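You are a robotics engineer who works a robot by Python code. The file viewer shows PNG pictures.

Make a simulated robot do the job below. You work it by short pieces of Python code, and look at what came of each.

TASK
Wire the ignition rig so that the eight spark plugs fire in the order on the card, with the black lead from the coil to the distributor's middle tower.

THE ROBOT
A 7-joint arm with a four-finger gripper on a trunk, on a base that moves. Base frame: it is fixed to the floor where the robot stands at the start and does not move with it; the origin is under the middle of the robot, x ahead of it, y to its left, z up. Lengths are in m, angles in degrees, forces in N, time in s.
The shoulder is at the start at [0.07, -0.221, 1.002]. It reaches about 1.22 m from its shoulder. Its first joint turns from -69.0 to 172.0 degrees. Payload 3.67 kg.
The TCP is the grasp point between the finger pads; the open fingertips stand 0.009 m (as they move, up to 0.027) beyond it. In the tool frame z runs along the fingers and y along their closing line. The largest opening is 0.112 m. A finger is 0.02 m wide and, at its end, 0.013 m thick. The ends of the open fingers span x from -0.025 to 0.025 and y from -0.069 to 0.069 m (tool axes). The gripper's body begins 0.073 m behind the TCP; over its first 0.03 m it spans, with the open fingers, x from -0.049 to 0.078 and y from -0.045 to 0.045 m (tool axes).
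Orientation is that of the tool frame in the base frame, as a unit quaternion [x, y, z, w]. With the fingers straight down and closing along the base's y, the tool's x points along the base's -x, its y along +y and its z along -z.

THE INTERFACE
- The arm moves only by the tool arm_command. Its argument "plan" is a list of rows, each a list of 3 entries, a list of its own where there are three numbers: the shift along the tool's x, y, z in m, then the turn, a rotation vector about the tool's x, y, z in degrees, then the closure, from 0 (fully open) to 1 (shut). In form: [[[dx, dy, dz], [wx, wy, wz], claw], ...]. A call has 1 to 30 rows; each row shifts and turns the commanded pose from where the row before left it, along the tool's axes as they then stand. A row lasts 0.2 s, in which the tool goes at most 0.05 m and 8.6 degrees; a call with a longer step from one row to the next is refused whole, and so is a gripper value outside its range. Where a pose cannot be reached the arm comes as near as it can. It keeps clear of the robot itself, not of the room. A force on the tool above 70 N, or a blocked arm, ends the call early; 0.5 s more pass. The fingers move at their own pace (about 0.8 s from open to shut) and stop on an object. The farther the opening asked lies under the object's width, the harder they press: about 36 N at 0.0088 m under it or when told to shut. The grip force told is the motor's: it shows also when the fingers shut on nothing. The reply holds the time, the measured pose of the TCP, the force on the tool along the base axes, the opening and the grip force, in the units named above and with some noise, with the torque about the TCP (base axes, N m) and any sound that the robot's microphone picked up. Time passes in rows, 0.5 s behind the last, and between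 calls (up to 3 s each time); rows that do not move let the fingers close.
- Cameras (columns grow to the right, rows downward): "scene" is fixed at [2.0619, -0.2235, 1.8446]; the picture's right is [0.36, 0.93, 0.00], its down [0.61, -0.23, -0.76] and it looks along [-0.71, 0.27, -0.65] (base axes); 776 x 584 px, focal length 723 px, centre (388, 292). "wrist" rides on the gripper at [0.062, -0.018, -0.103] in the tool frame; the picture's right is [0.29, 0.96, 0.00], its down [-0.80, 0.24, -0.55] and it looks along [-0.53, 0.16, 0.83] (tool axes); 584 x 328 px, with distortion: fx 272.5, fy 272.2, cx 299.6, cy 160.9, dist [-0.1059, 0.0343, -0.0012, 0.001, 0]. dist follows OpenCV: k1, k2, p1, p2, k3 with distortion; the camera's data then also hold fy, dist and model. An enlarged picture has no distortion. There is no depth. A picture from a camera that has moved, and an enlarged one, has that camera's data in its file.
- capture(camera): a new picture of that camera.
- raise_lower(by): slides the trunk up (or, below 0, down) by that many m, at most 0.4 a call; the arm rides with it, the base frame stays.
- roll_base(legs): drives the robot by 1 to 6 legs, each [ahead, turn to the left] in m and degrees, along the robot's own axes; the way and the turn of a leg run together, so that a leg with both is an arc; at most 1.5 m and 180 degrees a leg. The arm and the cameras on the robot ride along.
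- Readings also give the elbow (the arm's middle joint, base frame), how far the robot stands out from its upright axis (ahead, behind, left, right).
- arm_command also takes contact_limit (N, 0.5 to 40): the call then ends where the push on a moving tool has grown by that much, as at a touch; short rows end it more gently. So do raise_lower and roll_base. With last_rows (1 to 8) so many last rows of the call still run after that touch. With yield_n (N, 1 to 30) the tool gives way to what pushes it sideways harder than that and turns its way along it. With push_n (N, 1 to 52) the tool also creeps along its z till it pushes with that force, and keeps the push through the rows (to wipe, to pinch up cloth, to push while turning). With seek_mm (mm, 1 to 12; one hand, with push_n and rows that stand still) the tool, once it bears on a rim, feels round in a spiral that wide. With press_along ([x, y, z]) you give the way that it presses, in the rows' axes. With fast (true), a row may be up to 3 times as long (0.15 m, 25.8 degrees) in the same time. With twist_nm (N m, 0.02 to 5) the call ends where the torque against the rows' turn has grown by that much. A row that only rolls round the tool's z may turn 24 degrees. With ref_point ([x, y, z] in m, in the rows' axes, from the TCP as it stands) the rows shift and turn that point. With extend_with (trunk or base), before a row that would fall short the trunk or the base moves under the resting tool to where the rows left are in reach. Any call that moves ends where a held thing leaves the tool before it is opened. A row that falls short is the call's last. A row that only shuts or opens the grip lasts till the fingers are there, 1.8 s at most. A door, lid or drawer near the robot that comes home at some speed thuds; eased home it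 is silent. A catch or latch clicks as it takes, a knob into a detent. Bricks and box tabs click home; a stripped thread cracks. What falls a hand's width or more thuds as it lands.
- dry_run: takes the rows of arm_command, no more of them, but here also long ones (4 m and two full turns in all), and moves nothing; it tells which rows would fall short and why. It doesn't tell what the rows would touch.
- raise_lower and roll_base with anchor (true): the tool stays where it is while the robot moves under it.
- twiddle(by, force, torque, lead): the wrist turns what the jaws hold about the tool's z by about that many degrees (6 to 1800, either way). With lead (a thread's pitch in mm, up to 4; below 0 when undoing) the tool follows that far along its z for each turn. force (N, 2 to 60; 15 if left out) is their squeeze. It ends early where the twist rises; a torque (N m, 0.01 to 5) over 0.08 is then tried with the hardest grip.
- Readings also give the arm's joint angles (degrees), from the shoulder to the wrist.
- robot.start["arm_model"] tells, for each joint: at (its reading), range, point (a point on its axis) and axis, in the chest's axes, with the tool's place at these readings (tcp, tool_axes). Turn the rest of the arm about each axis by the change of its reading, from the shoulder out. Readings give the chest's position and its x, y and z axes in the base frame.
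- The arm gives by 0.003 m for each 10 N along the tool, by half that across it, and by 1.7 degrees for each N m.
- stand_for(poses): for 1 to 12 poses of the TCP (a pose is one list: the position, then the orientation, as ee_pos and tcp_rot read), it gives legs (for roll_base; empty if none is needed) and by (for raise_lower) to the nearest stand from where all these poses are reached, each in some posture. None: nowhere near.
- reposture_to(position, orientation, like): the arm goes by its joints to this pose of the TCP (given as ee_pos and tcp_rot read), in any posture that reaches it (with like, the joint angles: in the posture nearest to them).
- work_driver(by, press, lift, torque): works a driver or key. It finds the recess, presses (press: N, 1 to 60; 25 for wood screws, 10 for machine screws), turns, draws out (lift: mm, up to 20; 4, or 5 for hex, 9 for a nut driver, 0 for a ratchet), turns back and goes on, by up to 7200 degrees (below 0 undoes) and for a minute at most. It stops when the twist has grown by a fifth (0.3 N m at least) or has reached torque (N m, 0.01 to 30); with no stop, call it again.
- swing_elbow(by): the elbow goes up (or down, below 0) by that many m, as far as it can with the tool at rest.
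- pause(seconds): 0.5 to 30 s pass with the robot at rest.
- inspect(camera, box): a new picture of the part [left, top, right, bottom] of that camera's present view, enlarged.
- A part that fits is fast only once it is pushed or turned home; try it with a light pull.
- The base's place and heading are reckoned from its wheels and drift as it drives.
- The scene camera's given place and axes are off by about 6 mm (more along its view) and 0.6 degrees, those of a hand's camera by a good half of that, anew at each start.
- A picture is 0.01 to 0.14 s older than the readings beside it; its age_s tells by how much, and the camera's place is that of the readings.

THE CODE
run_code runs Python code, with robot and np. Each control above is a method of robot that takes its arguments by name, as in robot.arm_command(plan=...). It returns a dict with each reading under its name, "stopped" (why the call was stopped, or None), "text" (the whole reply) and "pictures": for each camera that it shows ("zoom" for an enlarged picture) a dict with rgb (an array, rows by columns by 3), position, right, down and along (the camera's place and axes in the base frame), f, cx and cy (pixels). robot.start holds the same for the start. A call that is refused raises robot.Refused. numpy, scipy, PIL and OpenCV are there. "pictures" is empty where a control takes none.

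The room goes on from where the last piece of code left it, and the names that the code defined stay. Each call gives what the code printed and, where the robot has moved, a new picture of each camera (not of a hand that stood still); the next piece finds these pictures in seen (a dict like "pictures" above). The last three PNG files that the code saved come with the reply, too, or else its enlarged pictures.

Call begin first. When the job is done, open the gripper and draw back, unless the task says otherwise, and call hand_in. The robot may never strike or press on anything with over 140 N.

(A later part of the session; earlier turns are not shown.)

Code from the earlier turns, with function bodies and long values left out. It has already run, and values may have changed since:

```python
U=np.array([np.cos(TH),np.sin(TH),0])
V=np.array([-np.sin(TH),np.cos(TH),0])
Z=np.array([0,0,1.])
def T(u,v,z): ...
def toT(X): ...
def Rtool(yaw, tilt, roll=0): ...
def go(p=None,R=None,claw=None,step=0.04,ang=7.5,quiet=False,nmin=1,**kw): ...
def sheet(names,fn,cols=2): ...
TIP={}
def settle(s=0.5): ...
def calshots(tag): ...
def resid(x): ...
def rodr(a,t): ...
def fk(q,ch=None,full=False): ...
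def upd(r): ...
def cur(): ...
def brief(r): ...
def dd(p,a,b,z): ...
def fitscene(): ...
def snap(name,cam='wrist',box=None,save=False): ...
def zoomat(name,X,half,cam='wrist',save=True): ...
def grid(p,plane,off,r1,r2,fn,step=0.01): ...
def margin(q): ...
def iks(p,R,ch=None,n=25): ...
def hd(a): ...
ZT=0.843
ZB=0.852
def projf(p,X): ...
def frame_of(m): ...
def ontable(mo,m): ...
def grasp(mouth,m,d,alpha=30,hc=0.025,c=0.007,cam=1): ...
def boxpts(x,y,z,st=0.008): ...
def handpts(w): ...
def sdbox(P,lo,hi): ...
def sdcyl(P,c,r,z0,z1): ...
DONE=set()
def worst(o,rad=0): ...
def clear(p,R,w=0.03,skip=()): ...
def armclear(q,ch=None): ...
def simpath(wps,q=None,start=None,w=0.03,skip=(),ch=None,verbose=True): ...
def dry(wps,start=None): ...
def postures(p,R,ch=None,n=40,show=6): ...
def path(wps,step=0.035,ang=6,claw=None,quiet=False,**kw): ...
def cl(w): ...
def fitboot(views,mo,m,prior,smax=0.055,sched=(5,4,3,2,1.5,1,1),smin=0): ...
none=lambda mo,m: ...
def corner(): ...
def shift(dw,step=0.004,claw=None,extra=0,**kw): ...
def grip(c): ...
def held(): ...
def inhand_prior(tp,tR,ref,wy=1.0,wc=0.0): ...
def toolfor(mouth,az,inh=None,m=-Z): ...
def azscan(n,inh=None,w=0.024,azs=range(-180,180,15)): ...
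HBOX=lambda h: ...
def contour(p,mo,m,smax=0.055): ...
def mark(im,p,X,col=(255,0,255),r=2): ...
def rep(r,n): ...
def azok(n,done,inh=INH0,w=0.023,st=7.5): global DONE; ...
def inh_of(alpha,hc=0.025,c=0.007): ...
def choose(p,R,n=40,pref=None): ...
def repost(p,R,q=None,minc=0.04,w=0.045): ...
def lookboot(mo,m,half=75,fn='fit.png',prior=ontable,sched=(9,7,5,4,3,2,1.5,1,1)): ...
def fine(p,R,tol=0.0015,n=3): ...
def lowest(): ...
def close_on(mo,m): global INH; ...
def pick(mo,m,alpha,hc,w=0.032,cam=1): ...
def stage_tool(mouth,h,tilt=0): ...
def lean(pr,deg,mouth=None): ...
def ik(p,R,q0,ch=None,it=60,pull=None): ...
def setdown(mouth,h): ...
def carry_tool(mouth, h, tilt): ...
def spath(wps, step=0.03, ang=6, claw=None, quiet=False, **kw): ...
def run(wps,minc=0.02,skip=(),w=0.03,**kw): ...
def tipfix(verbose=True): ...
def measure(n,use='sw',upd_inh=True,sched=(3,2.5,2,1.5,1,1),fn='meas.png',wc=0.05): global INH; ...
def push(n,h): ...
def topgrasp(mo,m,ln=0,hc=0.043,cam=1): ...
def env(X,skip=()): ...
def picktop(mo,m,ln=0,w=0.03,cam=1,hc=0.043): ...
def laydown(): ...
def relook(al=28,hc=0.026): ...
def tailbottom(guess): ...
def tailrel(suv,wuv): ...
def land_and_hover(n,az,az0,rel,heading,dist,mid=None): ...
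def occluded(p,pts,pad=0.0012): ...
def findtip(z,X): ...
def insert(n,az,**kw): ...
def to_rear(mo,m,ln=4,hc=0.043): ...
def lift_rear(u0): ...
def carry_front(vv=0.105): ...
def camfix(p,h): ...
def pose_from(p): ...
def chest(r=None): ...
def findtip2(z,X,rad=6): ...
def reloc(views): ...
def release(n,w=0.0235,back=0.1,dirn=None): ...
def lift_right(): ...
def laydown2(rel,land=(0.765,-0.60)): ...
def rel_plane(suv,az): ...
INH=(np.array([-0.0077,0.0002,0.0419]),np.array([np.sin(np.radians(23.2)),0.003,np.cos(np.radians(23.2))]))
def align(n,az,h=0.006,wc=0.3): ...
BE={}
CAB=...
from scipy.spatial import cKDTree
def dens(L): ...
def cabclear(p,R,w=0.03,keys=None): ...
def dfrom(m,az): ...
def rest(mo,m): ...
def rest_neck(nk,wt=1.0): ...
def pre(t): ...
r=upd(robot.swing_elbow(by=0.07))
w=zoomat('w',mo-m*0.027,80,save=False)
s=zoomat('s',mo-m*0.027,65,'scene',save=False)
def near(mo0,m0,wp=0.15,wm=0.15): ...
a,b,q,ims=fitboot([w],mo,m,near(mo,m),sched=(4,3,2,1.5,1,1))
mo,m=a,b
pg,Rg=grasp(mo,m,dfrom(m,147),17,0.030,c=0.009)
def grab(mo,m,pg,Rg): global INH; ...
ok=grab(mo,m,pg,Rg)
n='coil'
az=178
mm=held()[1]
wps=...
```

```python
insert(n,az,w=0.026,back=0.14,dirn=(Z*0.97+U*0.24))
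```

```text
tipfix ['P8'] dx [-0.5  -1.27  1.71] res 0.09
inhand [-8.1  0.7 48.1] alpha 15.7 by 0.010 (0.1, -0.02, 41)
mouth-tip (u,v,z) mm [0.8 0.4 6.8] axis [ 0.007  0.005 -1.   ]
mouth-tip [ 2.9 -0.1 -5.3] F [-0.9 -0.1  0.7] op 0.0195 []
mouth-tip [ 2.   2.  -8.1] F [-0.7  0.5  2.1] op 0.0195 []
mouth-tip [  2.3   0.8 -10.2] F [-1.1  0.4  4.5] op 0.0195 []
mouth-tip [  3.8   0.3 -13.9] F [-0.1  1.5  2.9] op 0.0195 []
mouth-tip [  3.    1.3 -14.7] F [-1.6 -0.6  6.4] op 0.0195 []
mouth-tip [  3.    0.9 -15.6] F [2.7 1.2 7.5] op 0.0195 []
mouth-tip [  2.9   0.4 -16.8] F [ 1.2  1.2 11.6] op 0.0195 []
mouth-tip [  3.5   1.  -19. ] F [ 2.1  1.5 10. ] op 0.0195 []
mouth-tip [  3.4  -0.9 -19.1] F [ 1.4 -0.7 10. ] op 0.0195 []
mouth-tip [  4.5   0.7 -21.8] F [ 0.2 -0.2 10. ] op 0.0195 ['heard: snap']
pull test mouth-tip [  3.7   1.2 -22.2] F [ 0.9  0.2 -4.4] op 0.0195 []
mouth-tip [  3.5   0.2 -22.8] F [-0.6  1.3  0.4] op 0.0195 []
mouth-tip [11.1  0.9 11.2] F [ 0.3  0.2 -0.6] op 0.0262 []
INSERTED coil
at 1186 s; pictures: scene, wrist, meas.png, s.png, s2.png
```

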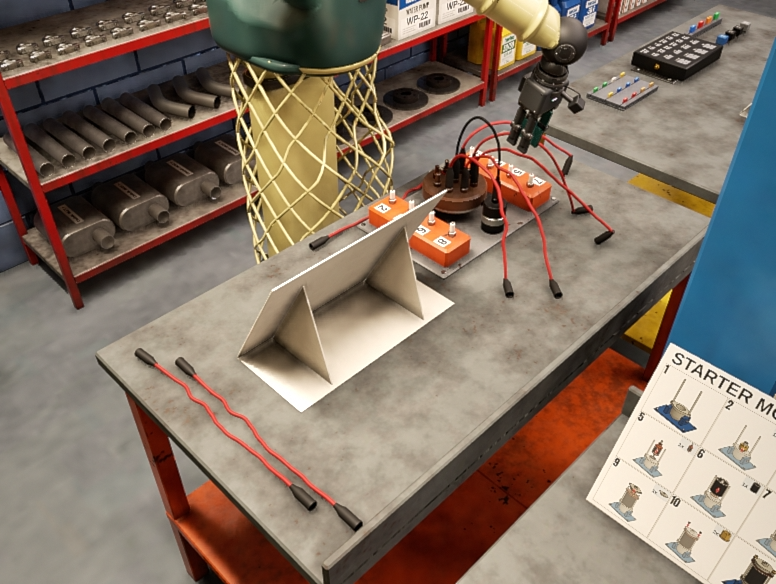

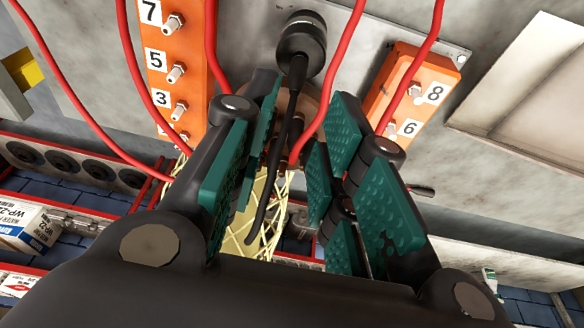

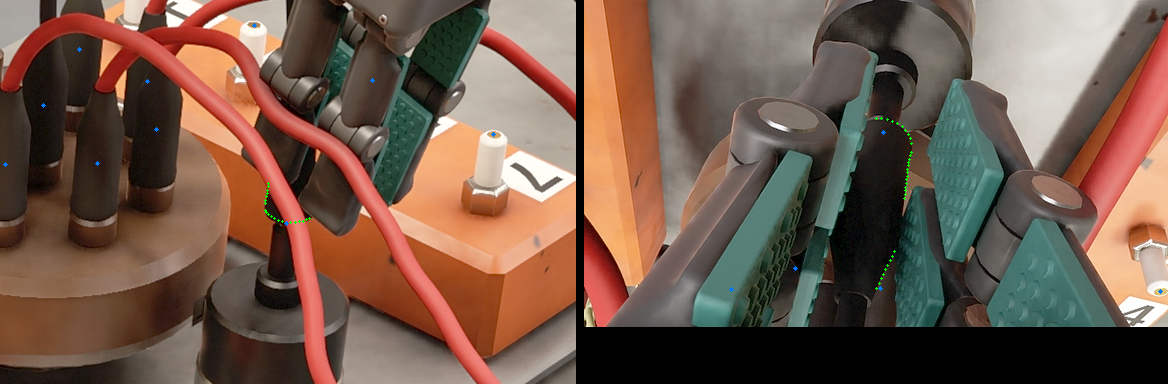

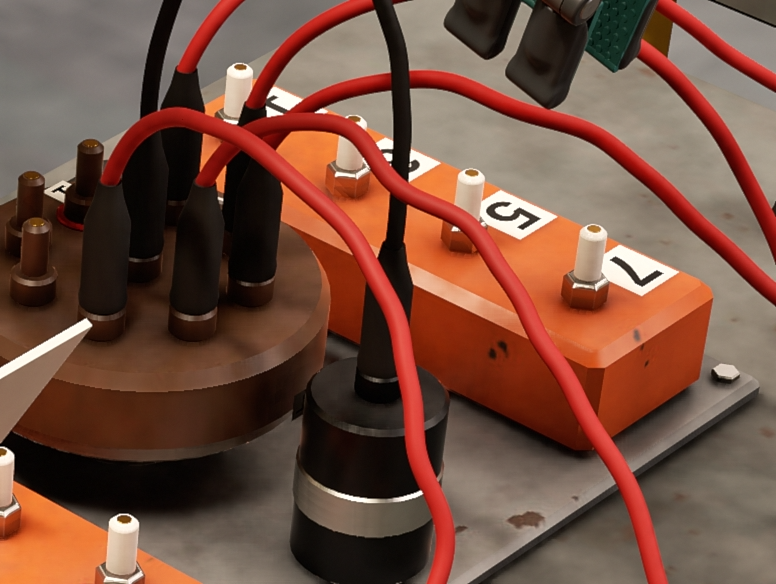

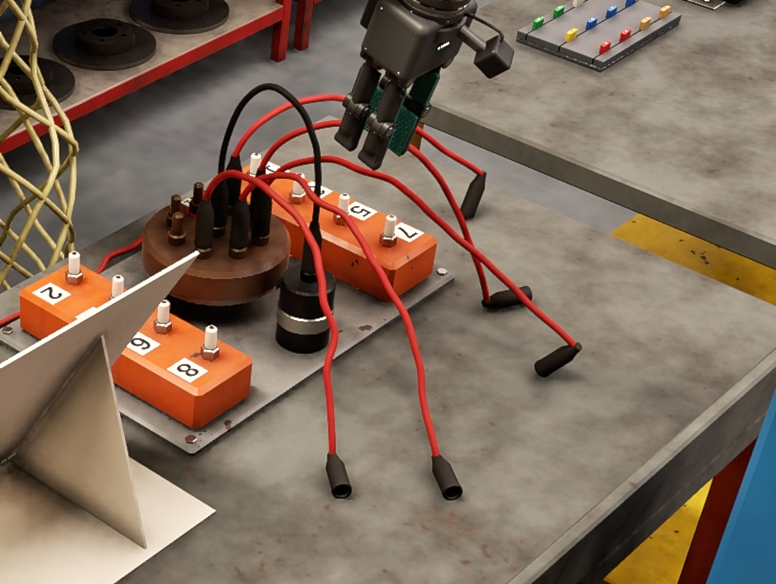

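```python
CAB['C']=[(0.851,0.115,0.996),(0.86,0.115,1.07),(0.885,0.115,1.11),(0.92,0.115,1.118),(0.962,0.114,1.08),(0.9735,0.114,0.996)]
def refit_flat(k,s=None):
    mo,m=BE[k];s=zoomat('s',mo-m*0.027,65,'scene',save=False)
    a,b,q,ims=fitboot([s],mo,m,ontable,sched=(10,8,6,4,3,2,1.5,1,1));b[2]=0;b/=np.linalg.norm(b);a[2]=ZB;BE[k]=(a,b)
    print(k,toT(a),'heading %.1f'%np.degrees(np.arctan2(b@V,b@U)),q);sheet(ims,'fit.png',1);return a,b
def armcab(q,keys=None):
    tp,tR,ps,ax=fk(q,None,True);t=np.linspace(0,1,25)[:,None];P=ps[3]+(ps[5]-ps[3])*t;rad=np.linspace(0.06,0.042,25)
    return {k:round(float((cKDTree(dens(CAB[k])).query(P)[0]-rad).min()),3) for k in keys or CAB}
run([(T(1.06,0.11,1.22),cur()[1])])
mo,m=refit_flat('T5')
for al in (35,40,45):
    p,R=grasp(mo,m,-Z,al,0.029);q=choose(p,R);print(al,clear(p,R,0.032),cabclear(p,R,0.032),q.round(),armcab(q,['C','T4','T3']))
inh=inh_of(40,0.029);azok('P6',DONE,inh,w=0.026,st=15)
for az in (30,45,60,75,90):
    p,R=toolfor(TIP['P6']-Z*0.023,az,inh);print(az,clear(p,R,0.026,('P6',)),cabclear(p,R,0.026,['T6']))
```

```text
sim True [ 122.   22.   43.   81.  -41.  -78. -142.] (0.1404, 'coil')
every row is in reach
t 1188.2 T [1.0595 0.1078 1.2204] F [-0.1, 0.2, 0.0] op 0.0262 gf 0.1 q [122.9, 22.1, 42.7, 80.9, -40.7, -77.8, -142.1] stop None []
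   err mm [ 0.5 -2.2  0.4] elbow [ 0.75 -0.16  1.6 ] lean [0.0004, -0.0002]
T5 [1.2255 0.022  0.852 ] heading -38.4 (0.11, 0.03, 86)
35 ((0.002, 'table'), (0.0449, 'table')) {'T4': -0.001, 'T5': 0.0, 'C': 0.051, 'T3': 0.077, 'T6': 0.06, 'T2': 0.175} [  98.    4.   22.   76. -123.  -56.  -39.] {'C': 0.001, 'T4': -0.0, 'T3': 0.073}
40 ((0.002, 'table'), (0.0537, 'table')) {'T4': 0.012, 'T5': 0.002, 'C': 0.061, 'T3': 0.089, 'T6': 0.06, 'T2': 0.186} [  97.    9.   29.   75. -123.  -56.  -46.] {'C': 0.015, 'T4': 0.013, 'T3': 0.089}
45 ((0.002, 'table'), (0.0621, 'table')) {'T4': 0.03, 'T5': 0.003, 'C': 0.072, 'T3': 0.105, 'T6': 0.061, 'T2': 0.2} [ 101.    4.   19.   74. -110.  -45.  -47.] {'C': 0.032, 'T4': 0.031, 'T3': 0.102}
P6  -180:6 -165:1 -135:4 -60:1 -15:1 0:6 15:1 45:6 60:6 75:6 90:2 165:1
30 ((-0.0017, 'P4'), (0.0484, 'P2')) {'T6': 0.083}
45 ((0.0058, 'bankR'), (0.0606, 'P2')) {'T6': 0.091}
60 ((0.0058, 'bankR'), (0.0571, 'card')) {'T6': 0.096}
75 ((0.0058, 'bankR'), (0.0339, 'card')) {'T6': 0.1}
90 ((0.0058, 'bankR'), (0.0021, 'card')) {'T6': 0.105}
at 1188 s; pictures: scene, wrist, fit.png
```

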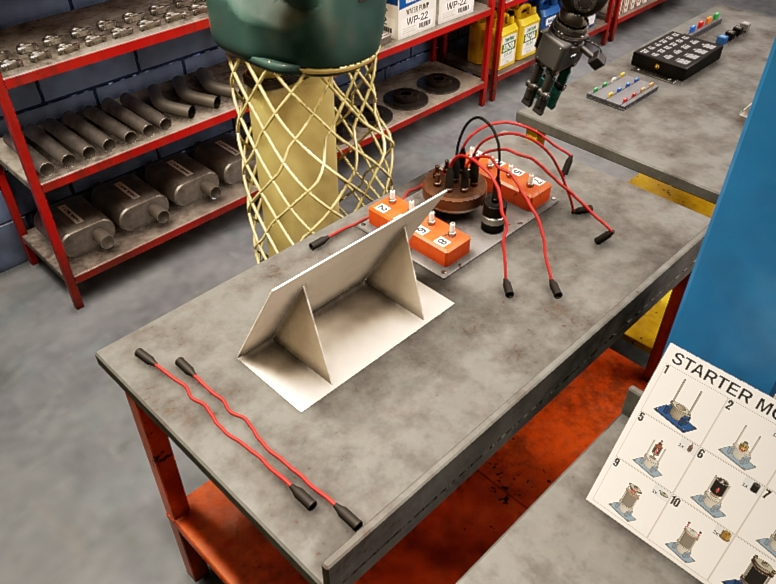

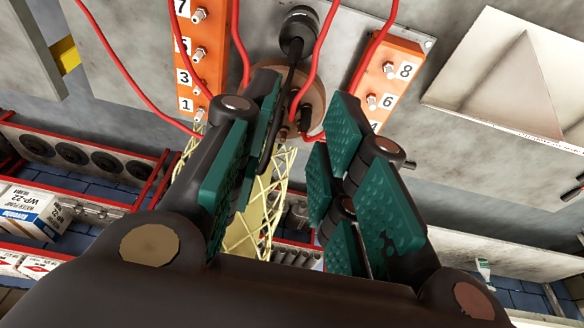

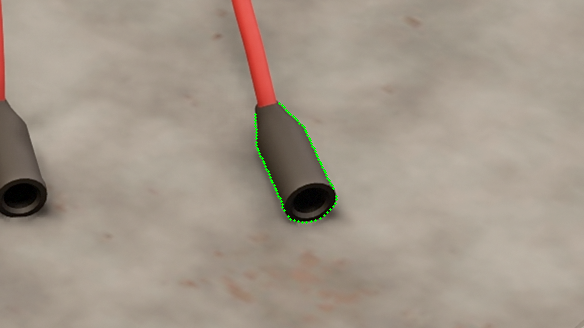

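```python
pg,Rg=grasp(mo,m,-Z,42,0.029)
wps=[(T(1.13,0.08,1.17),Rtool(160,-10)),(pg+Z*0.2,Rg),(pg+Z*0.04+m*0.005,Rg)]
ok,q,_=simpath(wps+[(pg,Rg)]);print(armcab(q,['C','T4','T3']))
if run(wps[:2],claw=cl(0.04)):
    r=upd(robot.swing_elbow(by=0.1));print(toT(r['elbow']),r['joint angles'])
    ok,q,_=simpath(wps[2:]+[(pg,Rg)]);print(armcab(q,['C','T4','T3']))
    run(wps[2:],step=0.015,contact_limit=5);mo,m=lookboot(mo,m,half=80)
```

```text
-> [1.13 0.08 1.17] ok [ 126.   18.   32.   86.  -55.  -52. -118.] [(0.1943, 'coil'), (0.2248, 'card'), (0.3137, 'card')]
 -> [1.2037 0.0393 1.0776] ok [122. -12.  -0.  86. -87. -29. -51.] [(0.1806, 'card'), (0.169, 'coil'), (0.1996, 'coil')]
 -> [1.2076 0.0362 0.9176] ok [106. -14.  -5.  77. -95. -28. -38.] [(0.042, 'table'), (0.082, 'coil'), (0.0762, 'coil')]
 -> [1.2037 0.0393 0.8776] ok [102. -14.  -6.  75. -96. -29. -36.] [(0.002, 'table'), (0.0571, 'table'), (0.0507, 'coil')]
{'C': 0.025, 'T4': 0.019, 'T3': 0.075}
sim True [122. -12.  -0.  86. -87. -29. -51.] (0.169, 'coil')
every row is in reach
t 1192.6 T [1.206  0.0392 1.0794] F [0.0, 0.5, 0.5] op 0.0398 gf 0.1 q [121.8, -9.4, 2.6, 85.9, -88.4, -32.1, -51.8] stop None []
   err mm [2.1 0.8 1.7] elbow [0.77 0.1  1.6 ] lean [0.0003, 0.0001]
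[0.7695 0.0982 1.5982] [121.8, -9.4, 2.6, 85.9, -88.4, -32.1, -51.8]
 -> [1.2076 0.0362 0.9176] ok [106. -12.  -2.  77. -97. -31. -39.] [(0.042, 'table'), (0.082, 'coil'), (0.0762, 'coil')]
 -> [1.2037 0.0393 0.8776] ok [102. -12.  -3.  75. -99. -31. -36.] [(0.002, 'table'), (0.0571, 'table'), (0.0507, 'coil')]
{'C': 0.025, 'T4': 0.019, 'T3': 0.078}
sim True [106. -12.  -2.  77. -97. -31. -39.] (0.042, 'table')
every row is in reach
t 1200.3 T [1.2081 0.0356 0.9173] F [0.2, -0.1, 0.5] op 0.0398 gf 0.0 q [106.7, -11.5, -1.7, 77.7, -97.5, -31.6, -38.7] stop None []
   err mm [ 0.7 -0.4 -0.3] elbow [0.81 0.12 1.47] lean [0.0004, -0.0001]
boot [1.2255 0.023  0.852 ] heading -38.1 mz 0.00 (0.05, 0.0, 84) moved mm [-0.0481  1.0208 -0.0334]
at 1201 s; pictures: scene, wrist, fit.png
```

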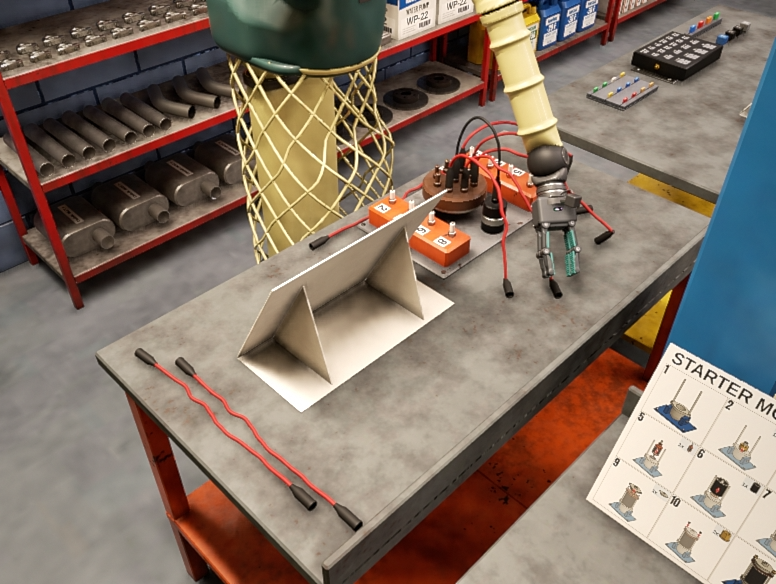

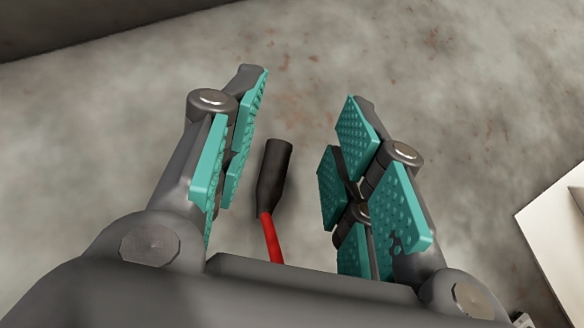

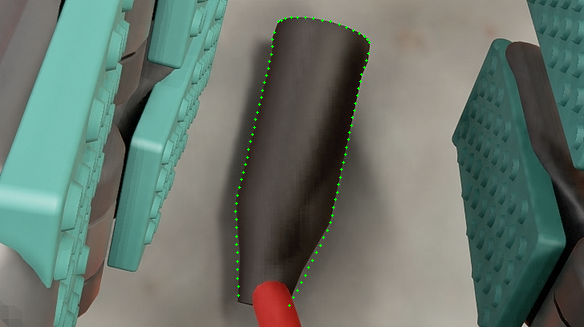

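```python
def pick2(mo,m,alpha,hc,w=0.034):
    pg,Rg=grasp(mo,m,-Z,alpha,hc)
    go(pg+Z*0.02,Rg,claw=cl(w),step=0.008,quiet=True);settle(0.8);print('pre err',fine(pg+Z*0.02,Rg))
    r=shift(-Z*0.014,step=0.003,contact_limit=3);settle(0.7)
    wv=zoomat('w',mo-m*0.027,90,save=False);a,b,q,ims=fitboot([wv],mo,m,ontable,sched=(6,4,3,2,1.5,1,1));sheet(ims,'fit.png',1)
    da=np.degrees(np.arccos(np.clip(b@m,-1,1)));print('boot moved',toT(a-mo)*1000,'deg %.1f'%da,q)
    if np.linalg.norm(a-mo)>0.008 or da>12: return False
    b[2]=0;b/=np.linalg.norm(b);a[2]=ZB
    if np.linalg.norm(a-mo)>0.0025 or da>3:
        mo,m=a,b;pg,Rg=grasp(mo,m,-Z,alpha,hc);go(pg+Z*0.006,Rg,step=0.003,ang=2,quiet=True);settle(0.7)
    r=shift(-Z*0.014,step=0.001,contact_limit=3)
    r=settle(0.5);print('touch z %.4f'%lowest(),r['mean force'],'off',toT(cur()[0]-pg)*1000)
    if lowest()>ZT+0.0045: print('TOO HIGH, not gripping');return False
    return close_on(mo,m)
if pick2(mo,m,42,0.029):
    n='P6';az=55
    wps=[carry_tool(T(1.225,0.02,0.92),-38,0),carry_tool(T(1.21,0.03,1.0),-38,25),carry_tool(T(1.17,0.04,1.07),-50,55),carry_tool(T(1.12,0.03,1.11),-90,80),toolfor(T(1.03,0.0,1.13),60),toolfor(T(0.92,-0.04,1.11),az),toolfor(TIP[n]+Z*0.07,az),toolfor(TIP[n]+Z*0.025,az)]
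    simpath(wps);dry(wps)
    for p,R in wps: print(cabclear(p,R,0.018,['T6','C','T4']))
```

```text
pre err [-0.2434 -0.6463  0.5395]
boot moved [-1.9452 -0.2186  0.0793] deg 1.0 (0.15, -0.06, 57)
touch z 0.8441 [-0.18, -0.4, 1.58] off [ 0.9524 -1.9856 -0.841 ]
grip 0.0178 35.9 [0.29, 0.34, 0.66]
INH (array([-0.0019,  0.    ,  0.0368]), array([0.6678, 0.    , 0.7444]))
 -> [1.2044 0.0361 0.946 ] ok [110. -11.  -1.  80. -98. -31. -39.] [(0.0363, 'table'), (0.0768, 'coil'), (0.0696, 'coil')]
 -> [1.2    0.0378 1.0346] ok [116.   8.  19.  77. -64. -39. -91.] [(0.1004, 'table'), (0.1274, 'coil'), (0.1377, 'coil')]
 -> [1.174  0.0352 1.1063] ok [ 114.   21.   36.   67.  -40.  -64. -108.] [(0.1546, 'card'), (0.1582, 'card'), (0.2211, 'card')]
 -> [1.12   0.0089 1.1403] ok [118.  37.  37.  81. -23. -53. -83.] [(0.114, 'card'), (0.0763, 'card'), (0.1739, 'card')]
 -> [ 1.017  -0.0225  1.1562] ok [135.  48.  23. 108. -23. -21. -60.] [(0.0801, 'card'), (0.0603, 'card'), (0.1611, 'card')]
 -> [ 0.9051 -0.0613  1.1362] ok [149.  53.   6. 124. -28. -11. -57.] [(0.064, 'card'), (0.0801, 'card'), (0.1653, 'card')]
 -> [ 0.891  -0.0516  1.0352] ok [135.  54.  10. 123. -30.  -2. -60.] [(0.0609, 'card'), (0.1088, 'card'), (0.198, 'card')]
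 -> [ 0.891  -0.0516  0.9902] ok [128.  55.  13. 121. -32.  -0. -62.] [(0.0259, 'P4'), (0.086, 'card'), (0.1752, 'card')]
every row is in reach
{'T6': 0.07, 'C': 0.073, 'T4': 0.056}
{'T6': 0.119, 'C': 0.161, 'T4': 0.16}
{'T6': 0.14, 'C': 0.188, 'T4': 0.19}
{'T6': 0.124, 'C': 0.16, 'T4': 0.194}
{'T6': 0.086, 'C': 0.131, 'T4': 0.193}
{'T6': 0.112, 'C': 0.135, 'T4': 0.199}
{'T6': 0.069, 'C': 0.129, 'T4': 0.147}
{'T6': 0.079, 'C': 0.13, 'T4': 0.142}
at 1211 s; pictures: scene, wrist, fit.png
```

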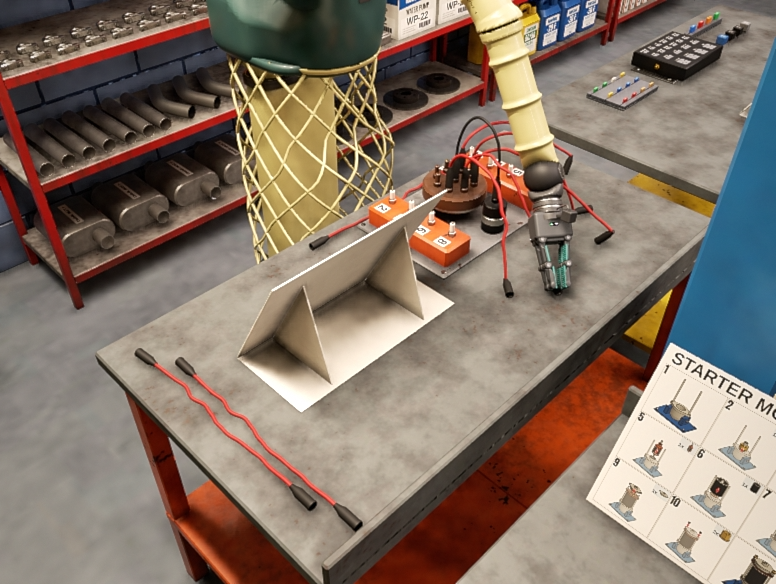

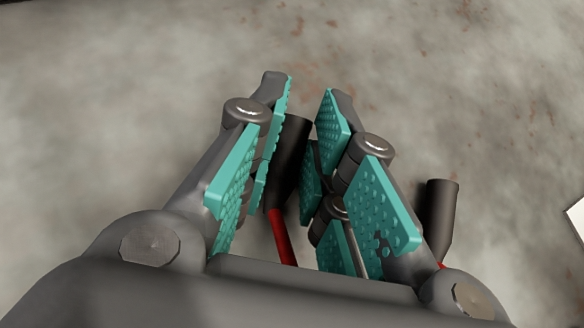

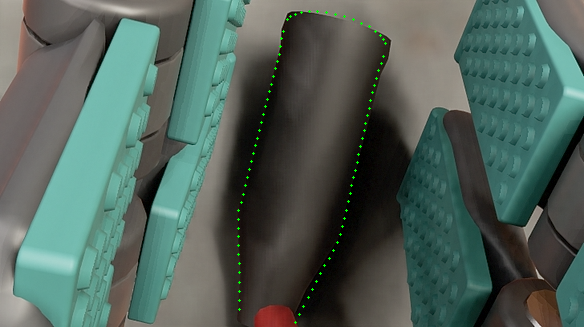

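```python
r=spath(wps[:6],step=0.02,ang=5,contact_limit=5)
if r:
    settle(1);snap('s2','scene',[380,70,640,265],save=True)
    r=spath(wps[6:],step=0.015,ang=5,contact_limit=4)
    if r: settle(1);res=measure(n,sched=(4,3,2,1.5,1,1))
snap('s3','scene',[380,70,640,265],save=True);
```

```text
t 1234.6 T [ 0.9058 -0.06    1.1393] F [0.2, -0.7, -0.1] op 0.0178 gf 35.9 q [149.4, 52.3, 5.8, 123.8, -28.2, -11.8, -55.8] stop None []
   err mm [0.1 1.5 3.2] elbow [ 0.52 -0.4   1.61] lean [0.0006, -0.0004]
t 1242.4 T [ 0.8927 -0.0528  0.9912] F [-0.1, -1.0, -0.3] op 0.0178 gf 36.3 q [127.8, 55.4, 13.2, 121.2, -33.1, -0.5, -60.7] stop None []
   err mm [ 2.  -0.4  1.1] elbow [ 0.59 -0.42  1.51] lean [0.0004, -0.0005]
tipfix ['T1', 'T8', 'P4', 'P6'] dx [-1.14  2.13 -0.24] res 0.25
inhand [ 4.6  0.2 28.9] alpha 57.3 by -0.006 (0.09, -0.04, 44)
mouth-tip (u,v,z) mm [-5.5 -7.1 27.5] axis [-0.147 -0.219 -0.964]
at 1244 s; pictures: scene, wrist, s2.png, meas.png, s3.png
```

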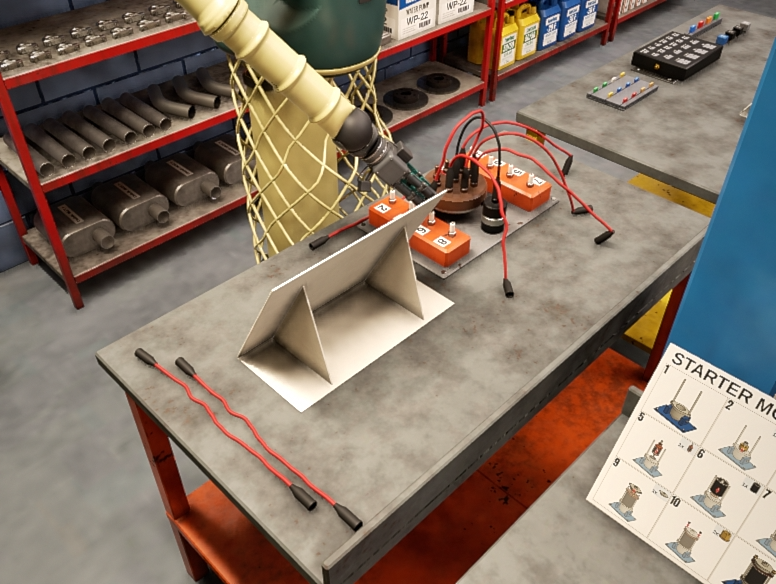

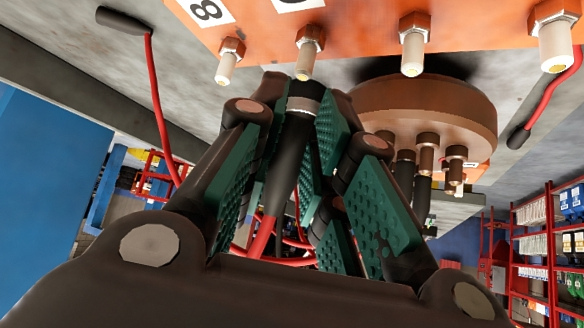

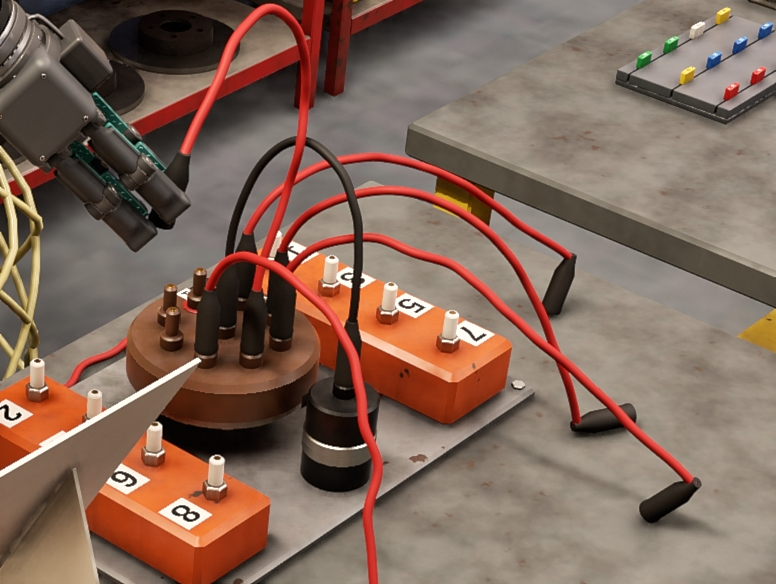

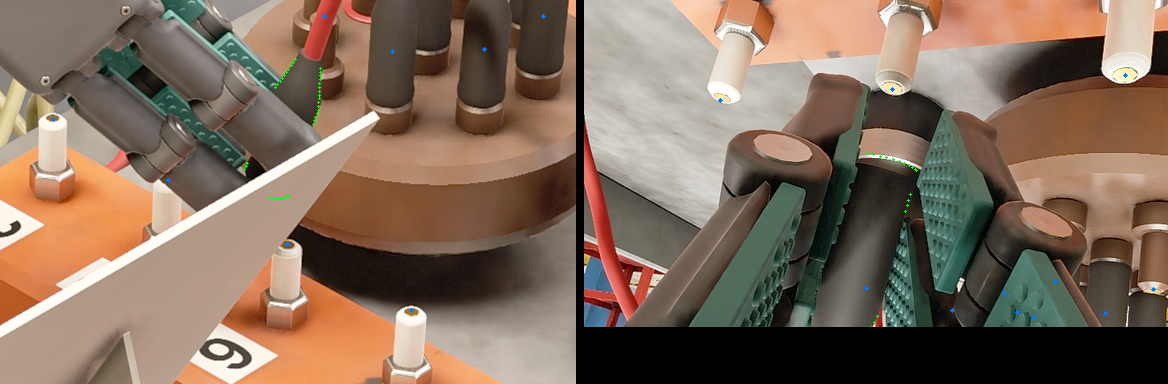

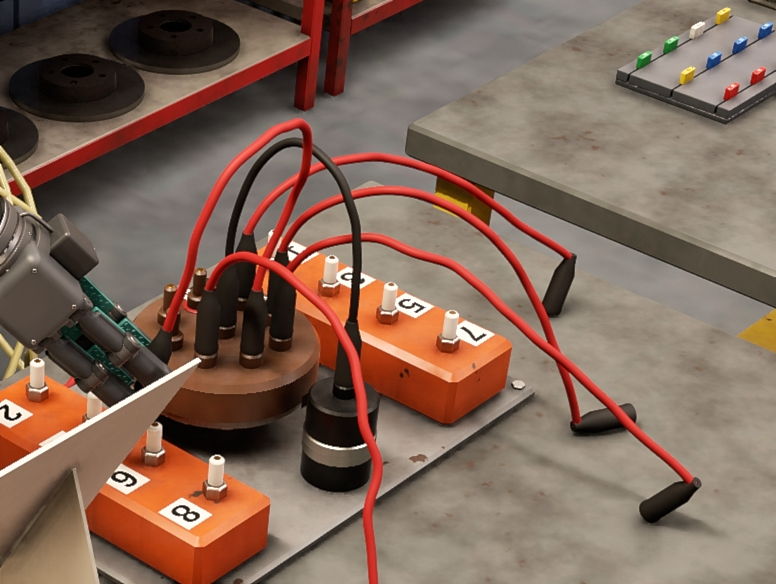

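```python
_occ1=occluded
def occluded(p,pts,pad=0.0012):
    occ=_occ1(p,pts,pad)
    if not p.get('mask',False): return occ
    o=toT(p['position']);dv=toT(pts)-o;nrm=np.array([-0.862,0,0.507]);t=((np.array([0.885,0,ZT])-o)@nrm)/(dv@nrm);Q=o+dv*t[:,None]
    return occ|((t>0)&(t<1)&(Q[:,1]<-0.136)&(Q[:,1]>-0.57)&(Q[:,2]<1.112)&(Q[:,2]>ZT))
spath([(cur()[0]+Z*0.05,cur()[1])],step=0.01,quiet=True);settle(1)
res=measure(n,sched=(4,3,2,1.5,1,1),wc=0.02)
spath([toolfor(TIP[n]+Z*0.06,az)],step=0.01,ang=3,quiet=True);settle(1)
res=measure(n,sched=(4,3,2,1.5,1,1),wc=0.02,fn='meas2.png')
for dep in (0.012,0.016,0.023): print(dep,clear(*toolfor(TIP[n]-Z*dep,az),0.018,(n,)))
```

```text
tipfix ['T1', 'T7', 'T8', 'P1', 'P8', 'P4', 'P6'] dx [0.31 1.46 1.07] res 0.75
inhand [ 1.9  0.5 27.8] alpha 56.8 by -0.005 (0.17, 0.14, 52)
mouth-tip (u,v,z) mm [-5.9 -6.7 79.2] axis [-0.14  -0.211 -0.967]
tipfix ['T7', 'T8', 'P8', 'P4', 'P6'] dx [1.17 1.76 1.02] res 0.62
inhand [ 2.2  0.5 28. ] alpha 58.2 by -0.001 (0.16, 0.1, 50)
mouth-tip (u,v,z) mm [ 0.4  2.1 61.3] axis [-0.011 -0.023 -1.   ]
0.012 ((0.0043, 'bankR'), (0.0525, 'bankR'))
0.016 ((0.0003, 'bankR'), (0.0485, 'bankR'))
0.023 ((-0.0067, 'bankR'), (0.0415, 'bankR'))
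at 1252 s; pictures: scene, wrist, meas.png, meas2.png
```

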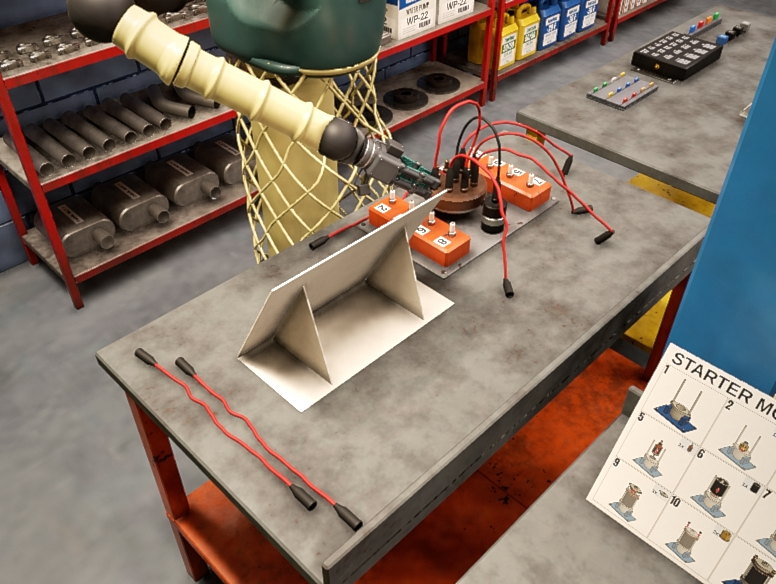

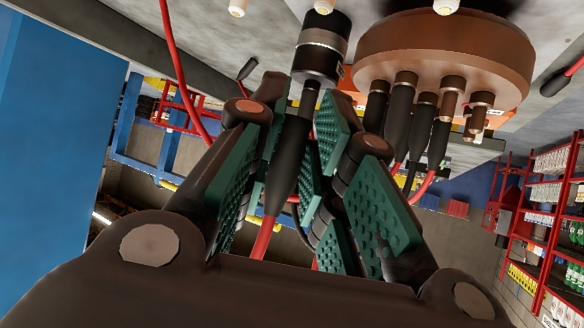

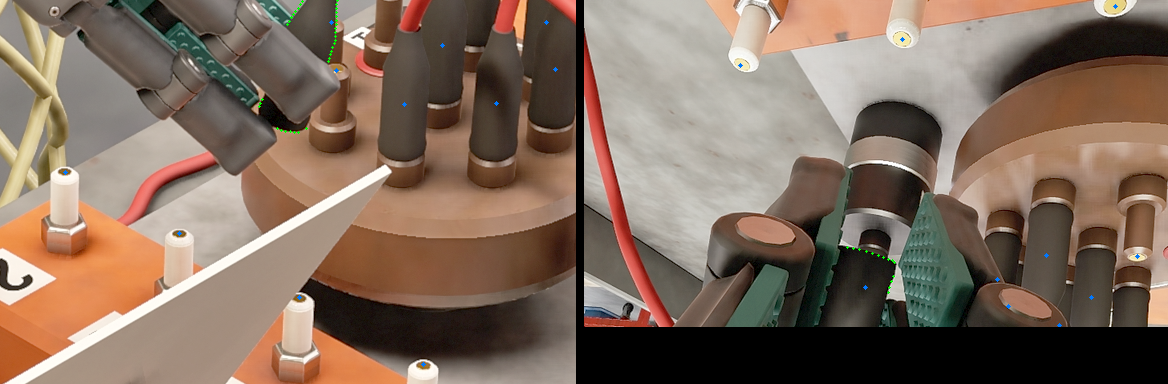

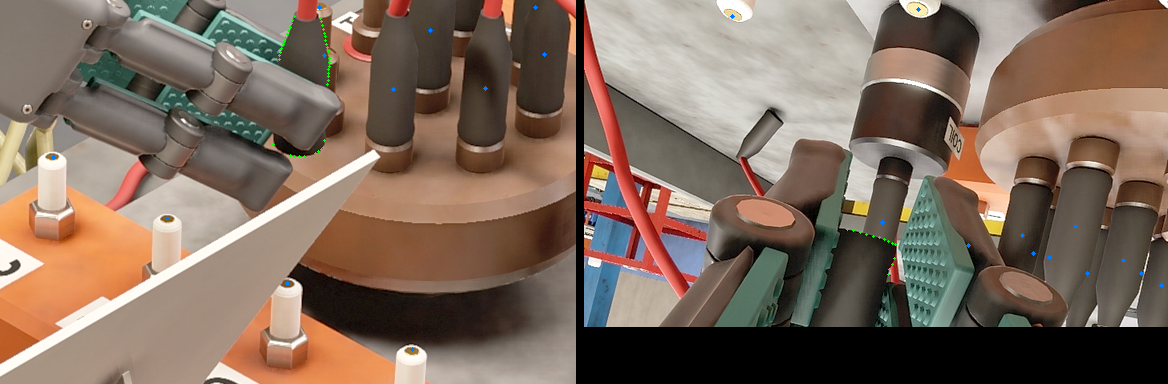

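```python
INH=(np.array([0.0021,0.0002,0.0279]),np.array([np.sin(np.radians(57.8)),0,np.cos(np.radians(57.8))]))
def push_part(n,h,depth=0.011):
    r=shift(-Z*(h+0.004),step=0.001,contact_limit=6,extra=3);rep(r,n)
    if 'mean force' not in r: r=settle()
    for i in range(8):
        F=np.array(r['mean force']);lat=np.r_[F[:2],0];dep=TIP[n][2]-held()[0][2]
        if F[2]>9 or np.linalg.norm(lat)>12: print('force');return False
        if dep>depth-0.001: break
        r=shift((lat*0.00013 if np.linalg.norm(lat)>1.5 else 0*lat)-Z*min(0.003,depth-dep),step=0.001,contact_limit=8,extra=3);rep(r,n)
        if 'mean force' not in r: r=settle()
    F=np.array(r['mean force']);r=shift(F*np.array([0.00013,0.00013,0.0003]),step=0.0007,extra=3);rep(r,n)
    return True
def regrip(n,az,al=30,hc=0.026,w=0.027):
    global INH
    mo=held()[0].copy();mo[:2]=TIP[n][:2]
    grip(cl(w));settle(0.7);snap('w','wrist',[200,30,400,222])
    p,R=grasp(mo,-Z,hd(az),al,hc,c=0.008);p0,R0=cur()
    mid=grasp(mo,-Z,hd(az),(al+np.degrees(np.arctan2(INH[1][0],INH[1][2])))/2,hc+0.002,c=0.008)
    r=spath([mid,(p,R)],step=0.005,ang=3,contact_limit=4);settle(0.7)
    if r is None: return False
    print(fine(p,R,0.0015,2));grip(cl(0.0225));r=grip(1.0);r=settle(0.7);print('grip',r['opening'],r['mean force'])
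    p,R=cur();INH=(R.T@(mo-p)*[1,0,1],R.T@-Z);return 0.0165<r['opening']<0.0205
h=align(n,az)
if h is not None and push_part(n,h):
    print(regrip(n,az));res=measure(n,wc=0.1)
```

```text
tipfix ['P4'] dx [0.88 0.17 1.38] res 0.06
inhand [ 2.2  0.4 27.9] alpha 58.0 by 0.019 (0.16, 0.12, 47)
mouth-tip (u,v,z) mm [-0.6 -1.2  5.5] axis [-0.025  0.015 -1.   ]
mouth-tip [ 0.1 -1.1 -4.4] F [-0.4 -0.8  2.2] op 0.0178 []
mouth-tip [-0.6 -1.9 -8. ] F [-0.3 -0.4 -0.2] op 0.0178 []
mouth-tip [-0.7 -1.7 -8.5] F [-1.3 -2.5  0.2] op 0.0178 ["stopped in row 3: the force on the tool changed by as much as was asked; the commanded pose now lies on the row's line, as far along as the tool got"]
mouth-tip [-0.5 -2.3 -9.3] F [-1.3 -3.5 -0.6] op 0.0178 ["stopped in row 2: the force on the tool changed by as much as was asked; the commanded pose now lies on the row's line, as far along as the tool got"]
mouth-tip [ 0.6 -1.9 -9.9] F [-0.2 -2.6  2.1] op 0.0178 []
mouth-tip [ -1.4  -1.8 -10.5] F [-0.6 -2.2  2.8] op 0.0178 []
mouth-tip [ -0.4  -1.6 -10.9] F [ 3.  -2.3  3.2] op 0.0178 []
t 1275.4 T [ 0.8915 -0.049   0.9595] F [-0.2, -0.2, 0.0] op 0.0273 gf 0.1 q [127.4, 40.0, 7.4, 119.8, -22.4, 0.9, -61.1] stop None []
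   err mm [-1.   0.7 -0.2] elbow [ 0.67 -0.32  1.57] lean [0.0004, -0.0006]
[-1.015   0.4975 -0.3164]
grip 0.019 [4.32, -0.71, 0.87]
True
tipfix ['P4'] dx [0.97 0.62 0.84] res 0.06
inhand [-6.6 -0.3 38.3] alpha 22.7 by -0.025 (0.12, 0.06, 31)
mouth-tip (u,v,z) mm [ 0.1  0.4 -7.1] axis [ 0.096  0.086 -0.992]
at 1279 s; pictures: scene, wrist, meas.png
```

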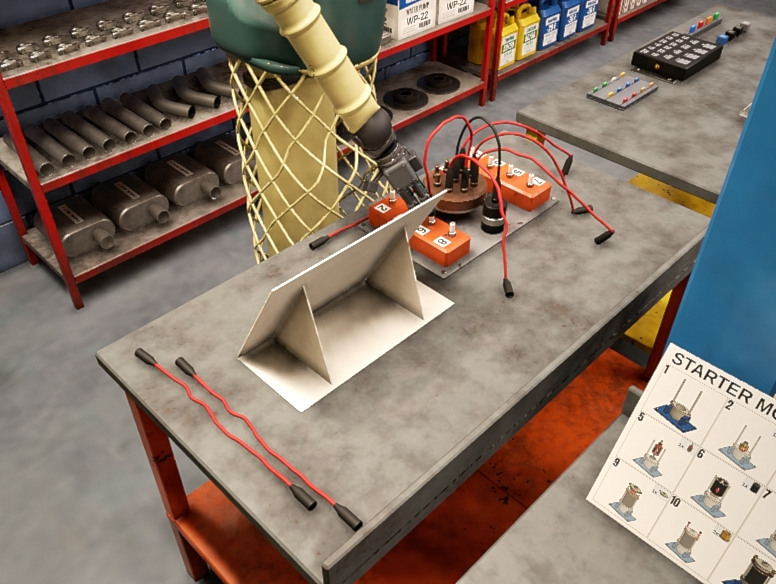

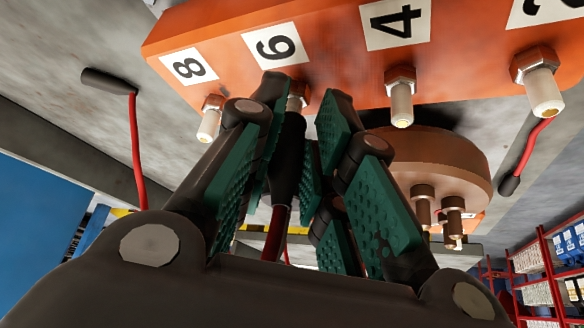

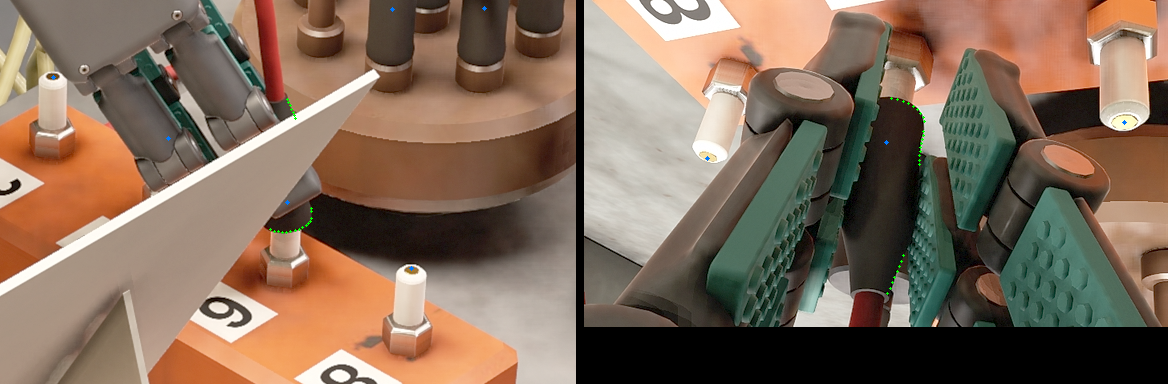

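```python
INH=(INH[0]*[1,0,1],np.array([np.sin(np.radians(24)),0,np.cos(np.radians(24))]))
mo=held()[0];r=spath([toolfor(np.r_[TIP[n][:2],mo[2]],az)],step=0.002,ang=1.5,contact_limit=8);r=settle();rep(r,n)
res=measure(n,wc=0.1,upd_inh=False)
def push_on(n):
    snapd=False;r=settle()
    for i in range(20):
        F=np.array(r['mean force']);lat=np.r_[F[:2],0];dep=TIP[n][2]-held()[0][2]
        if F[2]>22 or np.linalg.norm(lat)>14: print('too much force');return snapd
        if snapd and F[2]>8: return True
        c=lat*0.00013 if np.linalg.norm(lat)>1.5 else 0*lat
        r=shift(c-Z*0.002,step=0.001,contact_limit=12,extra=3);rep(r,n);snapd|='snap' in r['text']
        if 'mean force' not in r: r=settle();snapd|='snap' in r['text']
    return snapd
ok=push_on(n) and release(n,w=0.026);print(ok)
settle(1);zoomat('s',TIP[n]+Z*0.01,65,'scene');snap('s2','scene',[380,70,640,265],save=True);
```

```text
t 1281.3 T [ 0.8945 -0.0473  0.9637] F [1.7, -1.2, 1.7] op 0.0185 gf 35.2 q [128.4, 32.9, 5.1, 119.0, -20.0, -1.2, -58.5] stop None []
   err mm [ 0.7  1.  -0.4] elbow [ 0.69 -0.27  1.6 ] lean [0.0004, -0.0004]
mouth-tip [ 0.7  0.8 -7.6] F [ 2.1 -1.6  1.3] op 0.0185 []
tipfix ['P4'] dx [-0.51 -0.21 -0.2 ] res 0.03
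inhand [-6.1 -0.4 37.6] alpha 23.0 by -0.028 (0.11, 0.03, 36)
mouth-tip (u,v,z) mm [ 0.1 -0.2 -7.4] axis [ 0.028  0.002 -1.   ]
mouth-tip [-0.3 -0.1 -9.2] F [ 3.3 -0.1  3.9] op 0.0185 []
mouth-tip [  0.9  -0.  -11.2] F [ 2.  -0.7  2.9] op 0.0185 []
mouth-tip [  0.8   0.4 -13.8] F [ 2.3 -4.4  3.3] op 0.0185 []
mouth-tip [  0.5  -0.4 -14.6] F [ 2.2 -1.6  4.7] op 0.0185 []
mouth-tip [  0.7  -1.4 -17.3] F [ 3.  -1.7  8.6] op 0.0185 []
mouth-tip [  0.5  -0.2 -16.7] F [ 0.7 -1.7  9.1] op 0.0185 []
mouth-tip [ -0.5   0.6 -18.9] F [ 0.1 -1.4 11.8] op 0.0185 []
mouth-tip [  0.9   1.  -20.7] F [1.9 0.  9.8] op 0.0185 []
mouth-tip [  0.4  -0.5 -22.6] F [-0.5  2.4  9.8] op 0.0185 ['heard: snap']
pull test mouth-tip [  1.5   0.2 -20.7] F [-2.6 -0.6 -4.5] op 0.0185 []
mouth-tip [  1.6   0.2 -20.8] F [-1.5  1.4 -2.3] op 0.0185 []
mouth-tip [ -6.7 -13.    9.9] F [-0.4 -0.2  0.2] op 0.0254 []
True
at 1308 s; pictures: scene, wrist, meas.png, s.png, s2.png
```

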